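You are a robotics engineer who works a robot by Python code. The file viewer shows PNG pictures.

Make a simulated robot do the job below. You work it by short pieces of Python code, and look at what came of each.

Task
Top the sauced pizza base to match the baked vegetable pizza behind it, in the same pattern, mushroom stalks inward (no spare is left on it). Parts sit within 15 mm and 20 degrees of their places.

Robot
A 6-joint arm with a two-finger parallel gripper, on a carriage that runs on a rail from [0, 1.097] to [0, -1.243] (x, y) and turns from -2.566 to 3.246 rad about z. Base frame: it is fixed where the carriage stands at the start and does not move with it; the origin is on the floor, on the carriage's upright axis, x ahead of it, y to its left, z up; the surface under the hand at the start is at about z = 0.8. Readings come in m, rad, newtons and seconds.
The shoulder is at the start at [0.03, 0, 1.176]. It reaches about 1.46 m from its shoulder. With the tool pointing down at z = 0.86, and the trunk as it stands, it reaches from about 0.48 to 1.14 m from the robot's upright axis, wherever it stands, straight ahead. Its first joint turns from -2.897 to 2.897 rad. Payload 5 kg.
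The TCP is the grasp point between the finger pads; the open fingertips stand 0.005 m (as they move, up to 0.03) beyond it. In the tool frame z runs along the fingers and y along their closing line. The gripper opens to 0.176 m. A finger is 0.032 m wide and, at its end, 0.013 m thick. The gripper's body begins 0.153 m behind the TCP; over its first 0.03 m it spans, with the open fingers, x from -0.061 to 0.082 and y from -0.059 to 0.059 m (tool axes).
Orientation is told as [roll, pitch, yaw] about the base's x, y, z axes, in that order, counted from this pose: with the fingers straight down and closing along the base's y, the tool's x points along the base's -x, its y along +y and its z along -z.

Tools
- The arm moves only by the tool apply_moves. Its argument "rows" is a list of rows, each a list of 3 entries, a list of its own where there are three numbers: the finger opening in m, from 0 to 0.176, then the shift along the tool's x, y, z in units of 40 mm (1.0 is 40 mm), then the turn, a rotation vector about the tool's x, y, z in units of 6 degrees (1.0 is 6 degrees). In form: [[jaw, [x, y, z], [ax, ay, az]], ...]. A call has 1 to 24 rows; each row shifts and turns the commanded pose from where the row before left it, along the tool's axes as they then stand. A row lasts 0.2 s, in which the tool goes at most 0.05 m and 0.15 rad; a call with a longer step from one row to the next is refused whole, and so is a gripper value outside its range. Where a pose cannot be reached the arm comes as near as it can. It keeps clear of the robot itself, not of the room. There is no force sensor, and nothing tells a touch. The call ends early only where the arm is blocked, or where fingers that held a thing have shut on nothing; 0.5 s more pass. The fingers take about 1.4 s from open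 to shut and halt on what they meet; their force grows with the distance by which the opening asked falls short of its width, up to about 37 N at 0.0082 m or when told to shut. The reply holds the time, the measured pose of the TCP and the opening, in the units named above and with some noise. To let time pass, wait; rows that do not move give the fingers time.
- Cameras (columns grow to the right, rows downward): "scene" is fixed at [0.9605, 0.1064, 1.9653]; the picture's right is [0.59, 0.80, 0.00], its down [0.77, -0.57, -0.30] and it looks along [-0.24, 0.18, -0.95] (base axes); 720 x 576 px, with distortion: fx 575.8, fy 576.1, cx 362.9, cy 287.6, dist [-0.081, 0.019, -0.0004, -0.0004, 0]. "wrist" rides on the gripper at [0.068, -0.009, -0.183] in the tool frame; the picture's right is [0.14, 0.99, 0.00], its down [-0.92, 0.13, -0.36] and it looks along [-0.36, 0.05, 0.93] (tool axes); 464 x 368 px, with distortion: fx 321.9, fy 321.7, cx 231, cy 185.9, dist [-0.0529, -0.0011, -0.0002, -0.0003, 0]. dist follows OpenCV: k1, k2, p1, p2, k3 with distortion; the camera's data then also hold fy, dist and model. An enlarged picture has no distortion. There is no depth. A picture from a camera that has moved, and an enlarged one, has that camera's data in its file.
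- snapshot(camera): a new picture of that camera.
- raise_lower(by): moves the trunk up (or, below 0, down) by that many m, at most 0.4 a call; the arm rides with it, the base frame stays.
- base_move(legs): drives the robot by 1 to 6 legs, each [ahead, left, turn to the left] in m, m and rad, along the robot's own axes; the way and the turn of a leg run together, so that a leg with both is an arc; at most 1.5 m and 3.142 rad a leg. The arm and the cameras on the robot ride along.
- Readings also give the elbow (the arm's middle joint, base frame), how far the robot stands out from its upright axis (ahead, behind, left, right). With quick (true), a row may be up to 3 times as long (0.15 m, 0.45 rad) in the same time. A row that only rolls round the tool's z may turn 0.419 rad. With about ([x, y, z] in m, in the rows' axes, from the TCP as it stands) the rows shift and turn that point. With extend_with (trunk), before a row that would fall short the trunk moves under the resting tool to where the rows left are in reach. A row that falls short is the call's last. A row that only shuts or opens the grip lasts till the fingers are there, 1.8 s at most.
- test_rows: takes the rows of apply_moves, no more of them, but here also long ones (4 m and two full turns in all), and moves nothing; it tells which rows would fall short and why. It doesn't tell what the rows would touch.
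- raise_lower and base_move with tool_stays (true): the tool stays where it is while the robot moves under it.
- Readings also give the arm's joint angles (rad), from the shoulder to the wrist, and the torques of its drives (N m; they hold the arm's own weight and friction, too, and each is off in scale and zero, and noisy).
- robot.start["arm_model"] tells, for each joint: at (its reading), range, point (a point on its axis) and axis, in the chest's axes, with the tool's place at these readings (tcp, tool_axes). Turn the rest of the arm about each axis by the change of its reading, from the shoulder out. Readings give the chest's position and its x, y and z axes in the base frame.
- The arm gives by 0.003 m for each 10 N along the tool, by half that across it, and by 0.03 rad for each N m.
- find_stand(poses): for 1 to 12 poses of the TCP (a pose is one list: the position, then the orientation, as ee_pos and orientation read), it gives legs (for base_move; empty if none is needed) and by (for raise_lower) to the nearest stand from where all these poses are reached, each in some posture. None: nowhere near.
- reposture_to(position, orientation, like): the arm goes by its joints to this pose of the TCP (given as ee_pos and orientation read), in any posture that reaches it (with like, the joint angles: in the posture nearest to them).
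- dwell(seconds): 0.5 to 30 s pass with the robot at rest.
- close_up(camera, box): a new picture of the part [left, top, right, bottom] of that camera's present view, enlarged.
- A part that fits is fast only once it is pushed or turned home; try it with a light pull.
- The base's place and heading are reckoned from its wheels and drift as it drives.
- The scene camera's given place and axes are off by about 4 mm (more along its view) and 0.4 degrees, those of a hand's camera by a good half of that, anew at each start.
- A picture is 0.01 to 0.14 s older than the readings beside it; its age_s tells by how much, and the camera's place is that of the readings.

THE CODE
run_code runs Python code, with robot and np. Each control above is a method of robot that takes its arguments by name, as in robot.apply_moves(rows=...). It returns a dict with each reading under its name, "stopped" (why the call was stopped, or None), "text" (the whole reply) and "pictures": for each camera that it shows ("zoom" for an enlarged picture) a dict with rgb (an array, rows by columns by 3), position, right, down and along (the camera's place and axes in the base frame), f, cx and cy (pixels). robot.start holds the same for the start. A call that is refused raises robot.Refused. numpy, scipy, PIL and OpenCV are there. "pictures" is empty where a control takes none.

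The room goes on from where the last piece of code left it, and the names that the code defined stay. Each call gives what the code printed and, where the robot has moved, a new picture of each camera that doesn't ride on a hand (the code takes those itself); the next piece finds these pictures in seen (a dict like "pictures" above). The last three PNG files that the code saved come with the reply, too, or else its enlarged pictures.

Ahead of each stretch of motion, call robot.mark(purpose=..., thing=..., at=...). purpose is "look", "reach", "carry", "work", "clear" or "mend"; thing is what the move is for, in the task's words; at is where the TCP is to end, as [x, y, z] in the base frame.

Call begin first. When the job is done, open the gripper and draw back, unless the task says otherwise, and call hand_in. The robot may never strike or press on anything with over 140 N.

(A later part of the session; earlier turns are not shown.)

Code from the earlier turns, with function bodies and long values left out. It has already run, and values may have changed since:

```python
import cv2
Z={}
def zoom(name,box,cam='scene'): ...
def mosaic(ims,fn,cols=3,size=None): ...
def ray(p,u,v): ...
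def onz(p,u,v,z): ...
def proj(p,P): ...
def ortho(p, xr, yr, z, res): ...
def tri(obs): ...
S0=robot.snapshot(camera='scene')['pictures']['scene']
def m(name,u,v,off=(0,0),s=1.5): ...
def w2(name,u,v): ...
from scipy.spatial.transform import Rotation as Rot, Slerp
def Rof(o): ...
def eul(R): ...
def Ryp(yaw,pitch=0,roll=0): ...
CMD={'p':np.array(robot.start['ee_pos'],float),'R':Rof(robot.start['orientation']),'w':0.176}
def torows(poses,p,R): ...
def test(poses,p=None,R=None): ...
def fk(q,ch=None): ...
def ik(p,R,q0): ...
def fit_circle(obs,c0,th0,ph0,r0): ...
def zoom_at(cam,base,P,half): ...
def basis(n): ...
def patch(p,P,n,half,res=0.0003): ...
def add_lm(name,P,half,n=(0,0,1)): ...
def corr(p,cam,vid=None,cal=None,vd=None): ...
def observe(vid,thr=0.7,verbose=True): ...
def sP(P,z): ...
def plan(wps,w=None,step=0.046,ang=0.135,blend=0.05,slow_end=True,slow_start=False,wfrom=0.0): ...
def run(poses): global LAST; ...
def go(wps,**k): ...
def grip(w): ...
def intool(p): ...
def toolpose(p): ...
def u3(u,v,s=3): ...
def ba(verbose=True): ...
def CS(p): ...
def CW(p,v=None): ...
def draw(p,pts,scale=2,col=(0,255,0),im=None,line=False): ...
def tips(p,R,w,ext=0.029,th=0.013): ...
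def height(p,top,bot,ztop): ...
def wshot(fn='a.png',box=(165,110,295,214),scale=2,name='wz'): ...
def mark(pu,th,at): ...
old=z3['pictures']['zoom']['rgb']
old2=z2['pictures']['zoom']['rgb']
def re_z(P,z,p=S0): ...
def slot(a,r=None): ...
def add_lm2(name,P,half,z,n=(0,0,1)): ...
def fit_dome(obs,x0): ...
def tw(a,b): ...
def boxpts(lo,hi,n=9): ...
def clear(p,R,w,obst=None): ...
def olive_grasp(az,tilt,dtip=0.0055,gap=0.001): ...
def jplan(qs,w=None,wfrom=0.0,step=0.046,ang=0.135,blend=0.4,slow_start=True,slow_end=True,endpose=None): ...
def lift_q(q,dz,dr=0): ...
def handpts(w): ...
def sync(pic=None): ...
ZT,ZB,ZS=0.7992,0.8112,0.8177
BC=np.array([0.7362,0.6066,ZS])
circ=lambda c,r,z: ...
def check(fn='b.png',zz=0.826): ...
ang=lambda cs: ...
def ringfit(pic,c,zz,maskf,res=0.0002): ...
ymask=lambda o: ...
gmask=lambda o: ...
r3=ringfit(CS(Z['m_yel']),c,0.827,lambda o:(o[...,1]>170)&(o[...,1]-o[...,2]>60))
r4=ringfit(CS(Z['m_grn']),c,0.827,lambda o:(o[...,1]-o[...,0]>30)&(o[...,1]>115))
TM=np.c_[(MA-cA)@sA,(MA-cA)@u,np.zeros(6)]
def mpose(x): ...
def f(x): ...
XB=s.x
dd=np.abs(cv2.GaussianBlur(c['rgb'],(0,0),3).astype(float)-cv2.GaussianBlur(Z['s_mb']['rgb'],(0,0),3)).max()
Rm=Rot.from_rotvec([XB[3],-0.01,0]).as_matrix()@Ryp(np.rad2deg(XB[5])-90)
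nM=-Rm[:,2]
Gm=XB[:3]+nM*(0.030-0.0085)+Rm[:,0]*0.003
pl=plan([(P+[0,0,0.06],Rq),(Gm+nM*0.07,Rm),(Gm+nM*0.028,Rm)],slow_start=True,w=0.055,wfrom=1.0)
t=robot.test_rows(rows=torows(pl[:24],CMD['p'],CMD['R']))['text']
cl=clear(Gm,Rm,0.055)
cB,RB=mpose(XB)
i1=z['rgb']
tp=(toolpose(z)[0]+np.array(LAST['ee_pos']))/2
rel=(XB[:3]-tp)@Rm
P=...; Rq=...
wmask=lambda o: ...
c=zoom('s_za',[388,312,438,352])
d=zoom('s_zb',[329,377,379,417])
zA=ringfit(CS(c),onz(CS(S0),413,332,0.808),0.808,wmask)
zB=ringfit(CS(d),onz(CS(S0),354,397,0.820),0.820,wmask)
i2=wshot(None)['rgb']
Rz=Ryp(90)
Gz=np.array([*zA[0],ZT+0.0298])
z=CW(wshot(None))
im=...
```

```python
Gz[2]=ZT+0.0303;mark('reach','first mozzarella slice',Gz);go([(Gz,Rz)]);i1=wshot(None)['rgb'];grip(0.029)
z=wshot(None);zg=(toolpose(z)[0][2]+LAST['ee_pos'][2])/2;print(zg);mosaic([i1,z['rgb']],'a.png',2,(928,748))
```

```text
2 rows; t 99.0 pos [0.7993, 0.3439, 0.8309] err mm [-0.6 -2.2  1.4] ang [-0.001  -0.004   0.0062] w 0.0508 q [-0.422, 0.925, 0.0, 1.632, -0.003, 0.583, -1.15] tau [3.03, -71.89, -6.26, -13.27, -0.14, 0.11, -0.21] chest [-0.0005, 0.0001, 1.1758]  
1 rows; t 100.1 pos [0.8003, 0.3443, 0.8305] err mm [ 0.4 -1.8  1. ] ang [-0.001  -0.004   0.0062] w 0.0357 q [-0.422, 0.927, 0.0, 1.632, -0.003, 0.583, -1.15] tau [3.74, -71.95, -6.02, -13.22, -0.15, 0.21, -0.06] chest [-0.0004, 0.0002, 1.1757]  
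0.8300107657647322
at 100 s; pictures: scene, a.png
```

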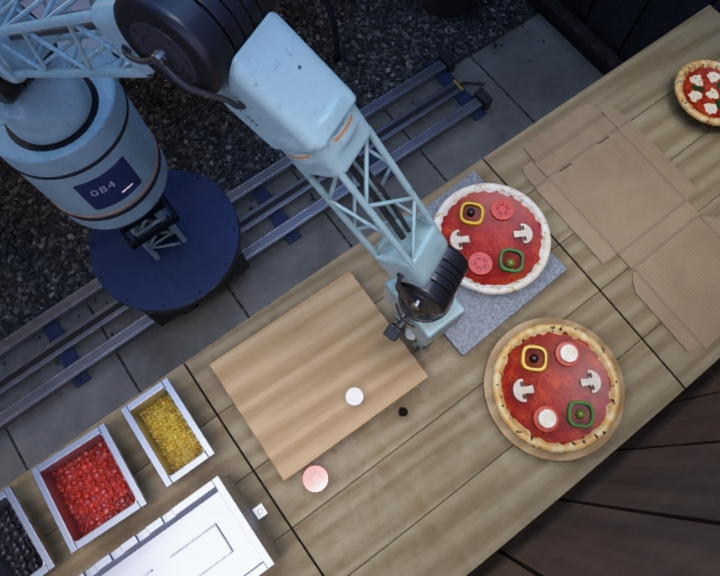

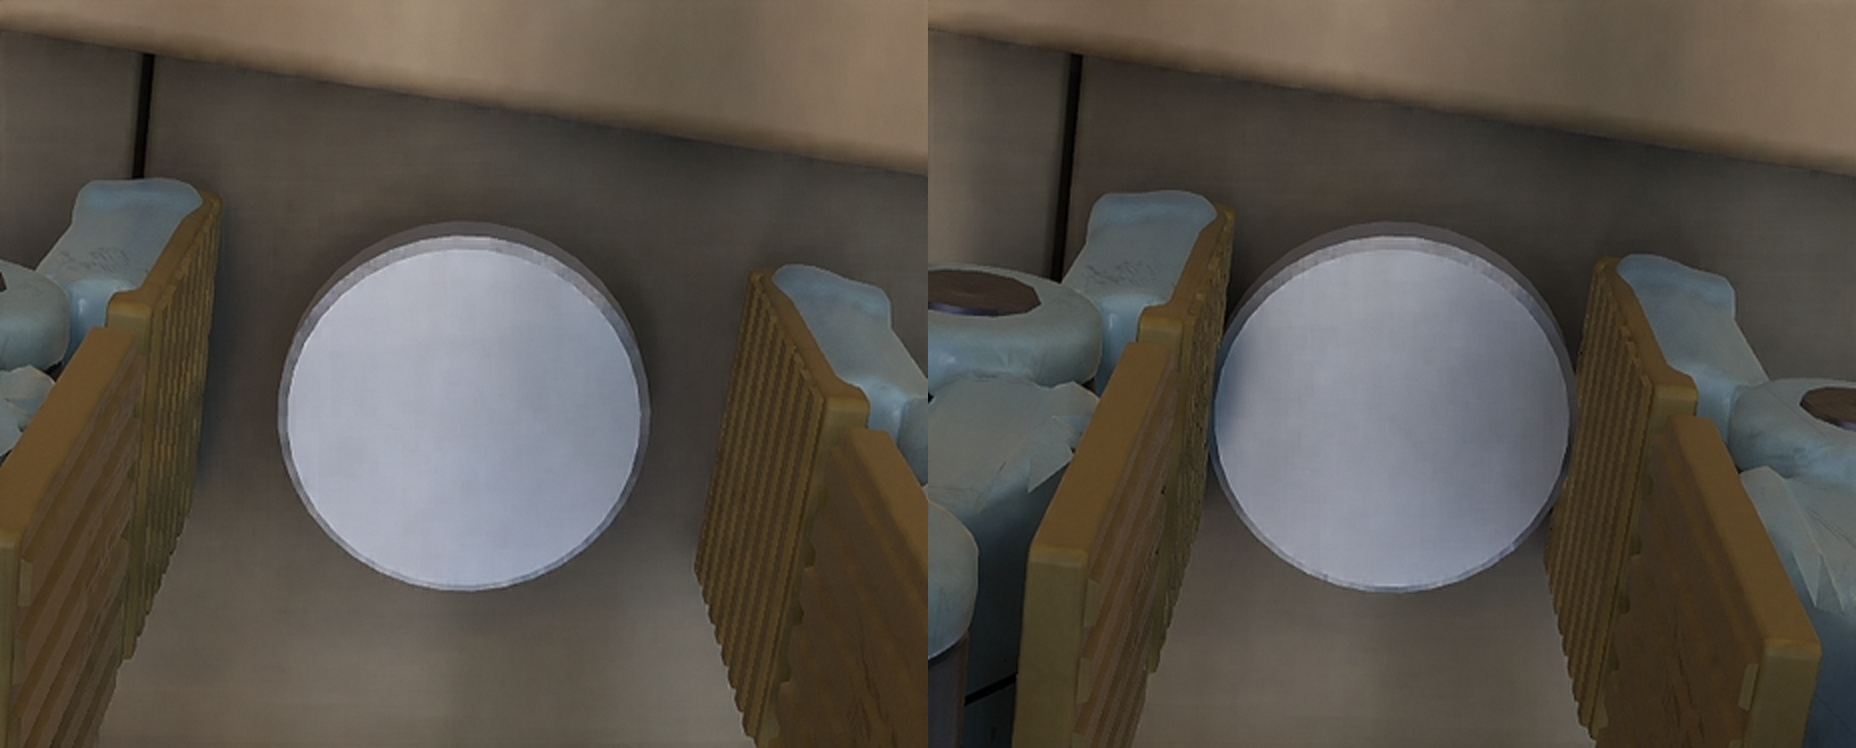

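```python
Rq=Ryp(60);P=np.array([*(slot(120)+[0.0008,0]),zg+ZS+0.009-ZT+0.0003])+Rq[:,0]*0.0015;mark('carry','first mozzarella slice',P)
go([(Gz+[0,0,0.078],Rz),([P[0],P[1],0.91],Rq),([P[0],P[1],0.874],Rq)],slow_start=True);sync()
assert LAST['width']>0.033
go([(P,Rq)]);mark('clear','first mozzarella slice',P+[0,0,0.05]);grip(0.044);i2=wshot(None)['rgb']
Rz=Ryp(50);Gz=np.array([*zB[0],ZB+0.0303]);mark('reach','second mozzarella slice',Gz)
go([(P+[0,0,0.055],Rq),([*Gz[:2],0.905],Rz),([*Gz[:2],0.868],Rz)],slow_start=True,w=0.051,wfrom=1.0);sync()
z=CW(wshot(None));im=None
for Q in tips(Gz,Rz,0.051,0.03): im=draw(z,Q,2,im=im,line=True)
mosaic([i2,draw(z,circ(Gz,0.017,0.820),2,im=im,line=True)],'a.png',2,(928,748));_=check()
```

```text
12 rows; t 103.0 pos [0.7014, 0.6644, 0.8742] err mm [ 0.2 -1.5  0.2] ang [-0.004   0.0011  0.0038] w 0.0357 q [-0.78, 0.993, 0.0, 1.323, -0.002, 0.829, -0.269] tau [3.48, -77.84, -6.23, -16.31, -0.2, 0.3, -0.07] chest [-0.0005, 0.0001, 1.1758]  
sync mm [ 0.1 -2.   0.1]
2 rows; t 103.8 pos [0.7021, 0.666, 0.857] err mm [ 0.9  0.1 -0.8] ang [-0.004   0.0011  0.0038] w 0.0357 q [-0.782, 1.012, 0.0, 1.319, -0.002, 0.813, -0.269] tau [3.97, -78.76, -7.19, -16.36, -0.17, 0.29, -0.26] chest [-0.0005, 0.0001, 1.1758]  
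1 rows; t 104.5 pos [0.7002, 0.6646, 0.8573] err mm [-1.  -1.3 -0.5] ang [-0.004   0.0011  0.0038] w 0.0436 q [-0.782, 1.012, 0.0, 1.321, -0.002, 0.812, -0.269] tau [4.64, -78.1, -6.37, -16.06, -0.1, 0.27, -0.1] chest [-0.0004, 0.0002, 1.1757]  
15 rows; t 108.0 pos [0.8371, 0.1715, 0.8681] err mm [1.1 2.2 0.1] ang [0.0006 0.0008 0.0073] w 0.0502 q [-0.208, 0.862, 0.0, 1.681, 0.002, 0.599, -0.672] tau [3.96, -69.69, -7.06, -12.46, -0.01, 0.24, -0.23] chest [-0.0006, 0.0002, 1.1757]  
sync mm [ 0.8  2.  -0.3]
at 108 s; pictures: scene, a.png, b.png
```

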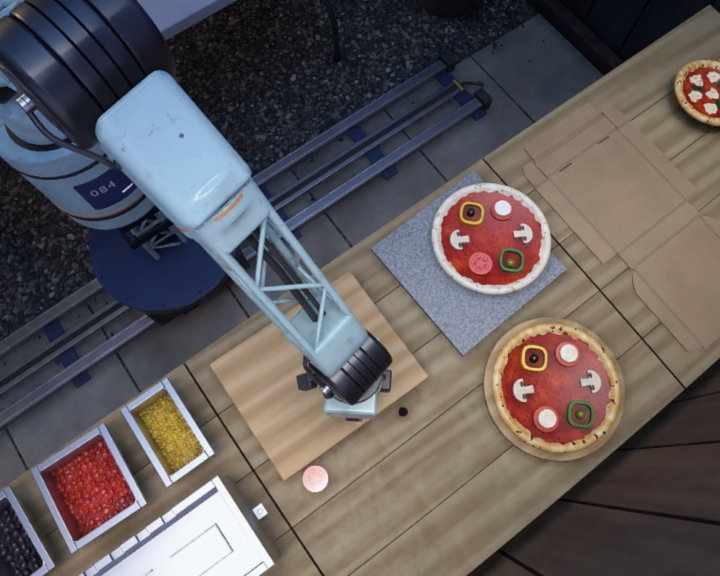

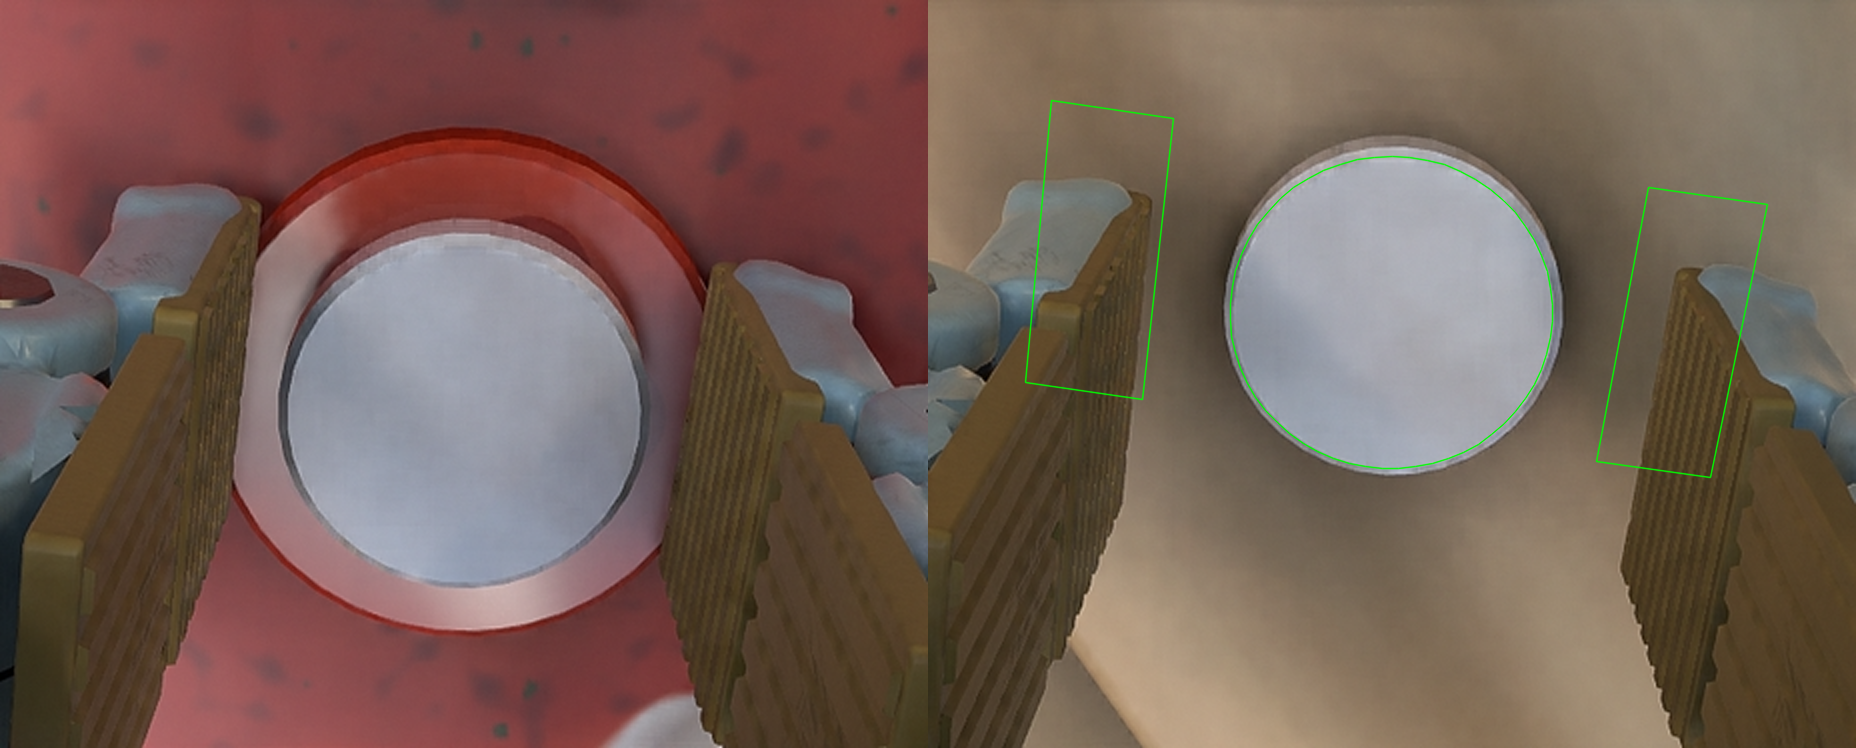

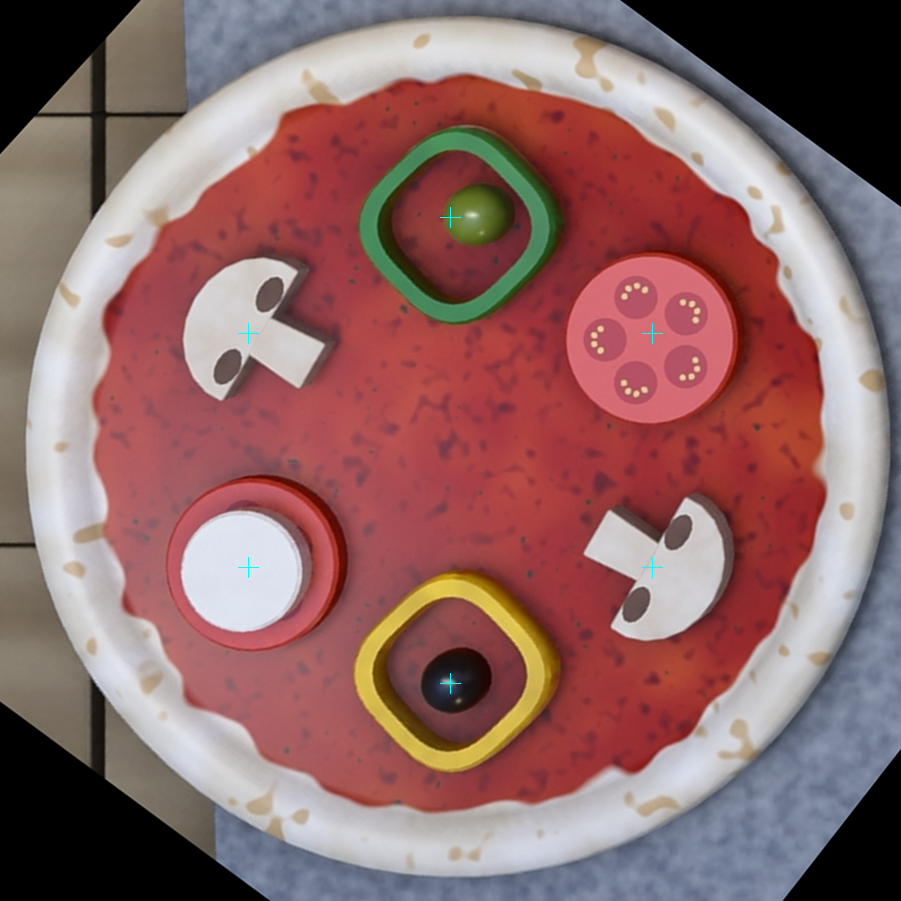

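```python
mark('reach','second mozzarella slice',Gz);go([(Gz,Rz)]);grip(0.030)
z=wshot(None);zg=(toolpose(z)[0][2]+LAST['ee_pos'][2])/2;assert LAST['width']>0.033
Rq=Ryp(55);P=np.array([*(slot(300)+[-0.0015,0.0005]),zg+ZS+0.009-ZB+0.0003]);mark('carry','second mozzarella slice',P)
go([(Gz+[0,0,0.066],Rz),([P[0],P[1],0.91],Rq),([P[0],P[1],0.874],Rq)],slow_start=True);sync()
assert LAST['width']>0.033
go([(P,Rq)]);E=np.array([0.68,0.27,1.03]);mark('clear','second mozzarella slice',E);grip(0.044);i2=wshot(None)['rgb']
go([(P+[0,0,0.08],Rq),(E,Ryp(30))],slow_start=True,w=0.176,wfrom=1.0)
o=check('b.png')
zm=CS(zoom('model2',[485,320,627,454]));MC=(r3[0]+r4[0])/2
om=ortho(zm,(MC[0]-0.135,MC[0]+0.135),(MC[1]-0.135,MC[1]+0.135),0.826,0.0003)
for a in range(0,360,60):
    s_=slot(a)-BC[:2];cv2.drawMarker(om,(int(round(450-s_[1]/0.0003)),int(round(450-s_[0]/0.0003))),(0,255,255),cv2.MARKER_CROSS,20,1)
mosaic([o[:900,:900],om[:900,:900]],'b.png',2)
a=zoom('chk',[215,350,375,510]);b=zoom('chk2',[300,250,480,430])
mosaic([a['rgb']//2+old//2,b['rgb']//2+old2//2],'a.png',2)
```

```text
2 rows; t 108.8 pos [0.8361, 0.1701, 0.8434] err mm [0.1 0.8 1.9] ang [0.     0.     0.0063] w 0.0502 q [-0.208, 0.894, 0.0, 1.686, 0.0, 0.562, -0.67] tau [2.77, -67.98, -5.91, -11.14, 0.06, 0.36, 0.11] chest [-0.0007, 0.0002, 1.1758]  
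1 rows; t 109.5 pos [0.8361, 0.17, 0.8431] err mm [0.1 0.7 1.6] ang [0.     0.     0.0063] w 0.0361 q [-0.208, 0.894, 0.0, 1.686, 0.0, 0.562, -0.67] tau [2.27, -69.18, -5.67, -12.24, -0.18, 0.14, 0.14] chest [-0.0005, 0.0002, 1.1757]  
13 rows; t 112.5 pos [0.7696, 0.5438, 0.8742] err mm [-0.1 -2.7  0.2] ang [-0.0014 -0.0002 -0.0019] w 0.0361 q [-0.635, 0.958, 0.0, 1.408, -0.003, 0.775, -0.321] tau [4.47, -78.28, -6.29, -15.4, -0.08, 0.26, -0.18] chest [-0.0003, 0.0002, 1.1757]  
sync mm [-0.3 -2.1  0.4]
2 rows; t 113.3 pos [0.7693, 0.5471, 0.8576] err mm [-0.4  0.6 -0.3] ang [-0.003   0.0009 -0.0019] w 0.0361 q [-0.637, 0.979, 0.0, 1.403, -0.005, 0.761, -0.318] tau [4.13, -76.81, -7.77, -14.53, -0.21, 0.49, -0.12] chest [-0.0005, 0.0001, 1.1758]  
1 rows; t 114.1 pos [0.7693, 0.547, 0.8574] err mm [-0.4  0.5 -0.5] ang [-0.0014 -0.0002 -0.0019] w 0.0437 q [-0.637, 0.979, 0.0, 1.405, -0.003, 0.759, -0.318] tau [2.54, -78.13, -6.19, -15.48, 0.03, 0.33, -0.17] chest [-0.0004, 0.0002, 1.1757]  
11 rows; t 116.8 pos [0.6781, 0.2712, 1.0284] err mm [-1.9  1.2 -1.6] ang [ 0.0029 -0.003   0.0024] w 0.1755 q [-0.396, 0.55, 0.0, 1.932, 0.003, 0.656, -0.133] tau [3.36, -56.05, -6.43, -13.87, 0.07, 0.03, -0.01] chest [-0.0003, 0.0003, 1.1757]
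at 117 s; pictures: scene, b.png, a.png
```

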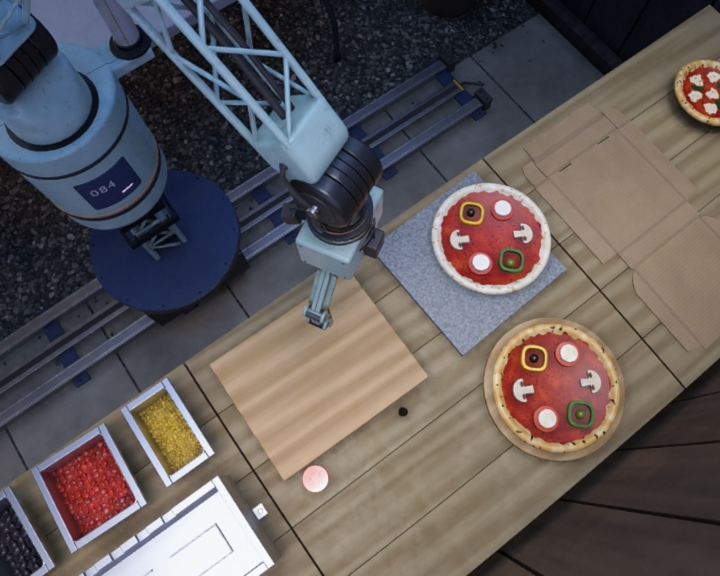

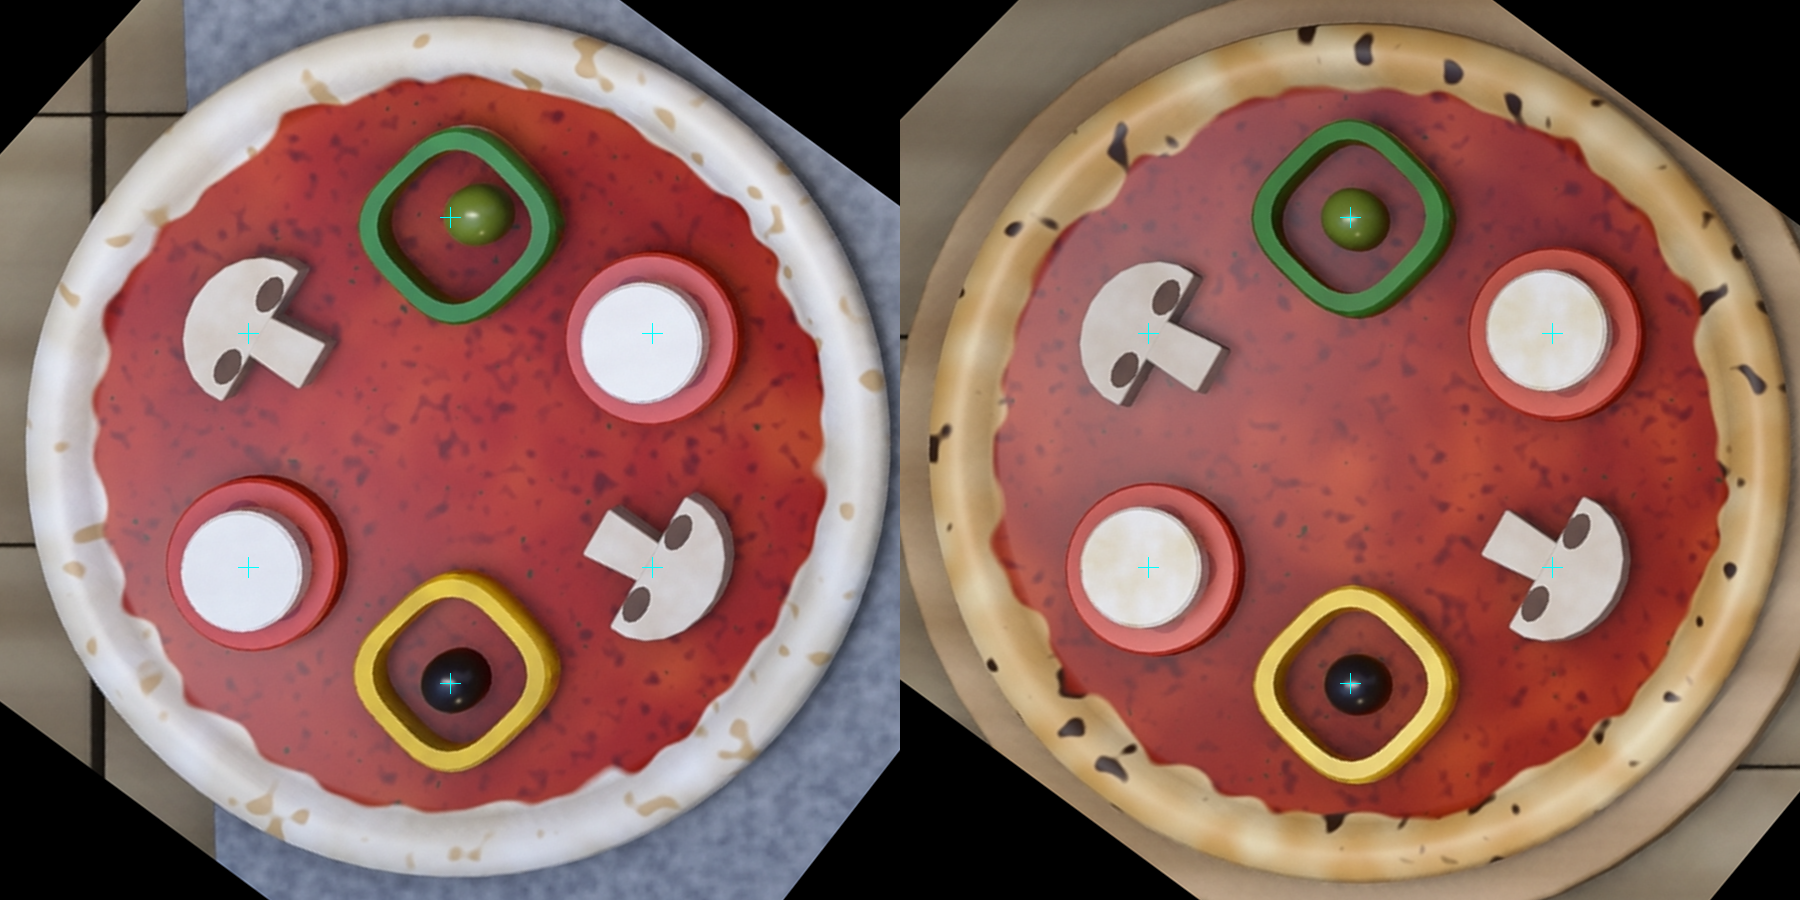

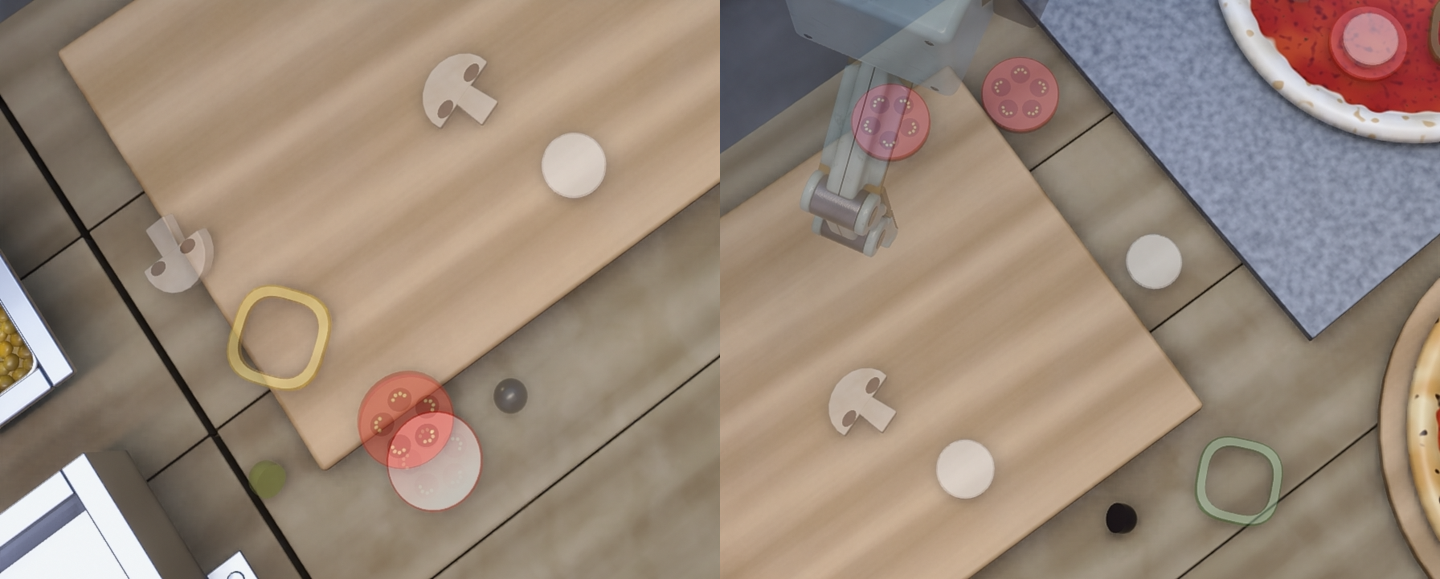

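```python
r=robot.dwell(seconds=3);o2=check('b.png')
g=lambda a:(lambda b:(b-b.mean())/b.std())(cv2.GaussianBlur(a.astype(np.float32),(0,0),2))
print('largest change',np.abs(g(o)-g(o2)).max(),r['width'],r['ee_pos'])
```

```text
largest change 0.035220742 0.1755 [0.6781, 0.2714, 1.0283]
at 120 s; pictures: scene, b.png
```

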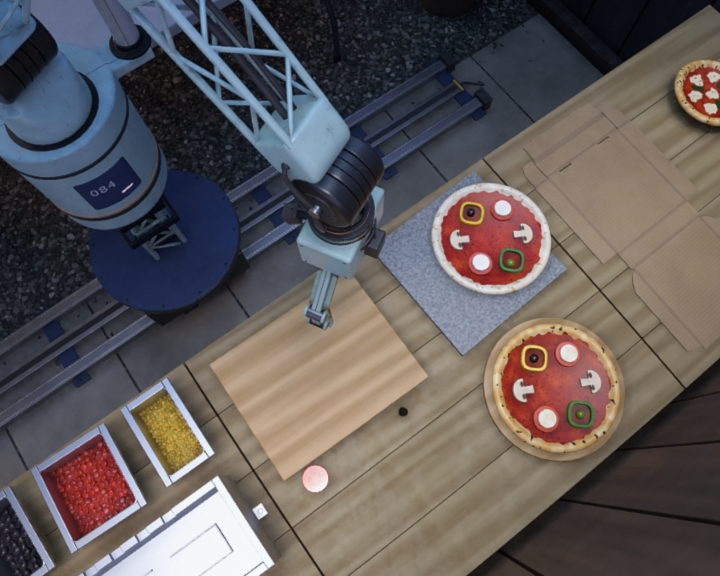

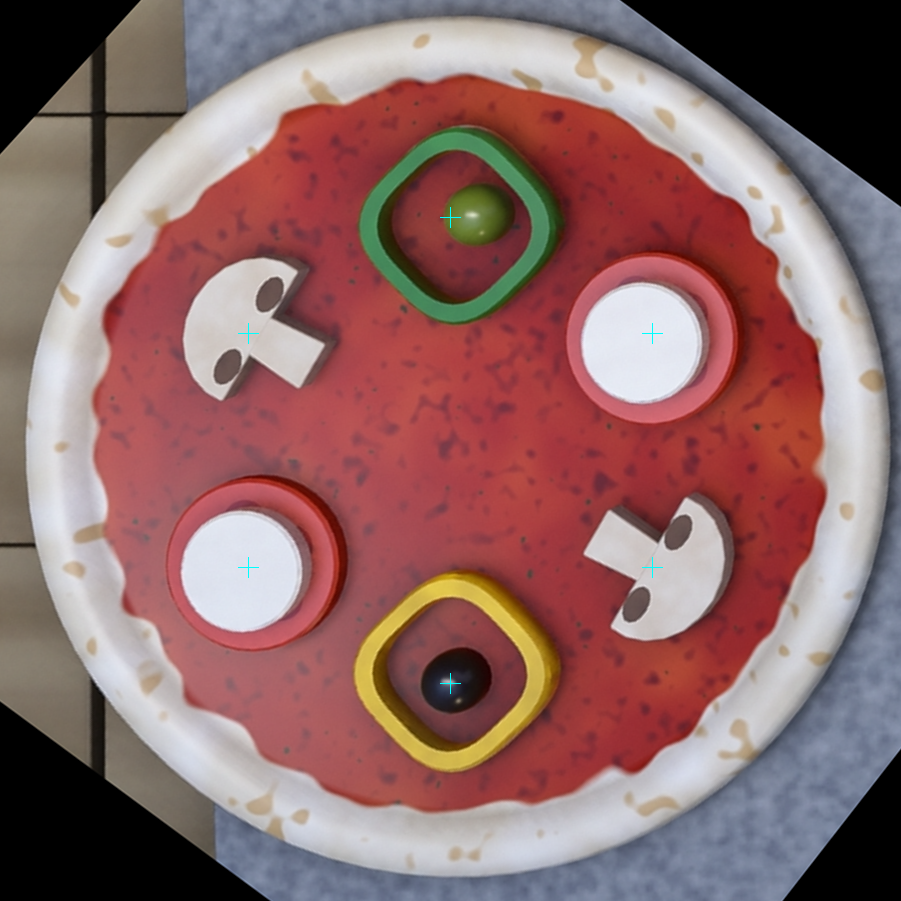

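Request:
hand_in()

```text
Handed in.
```

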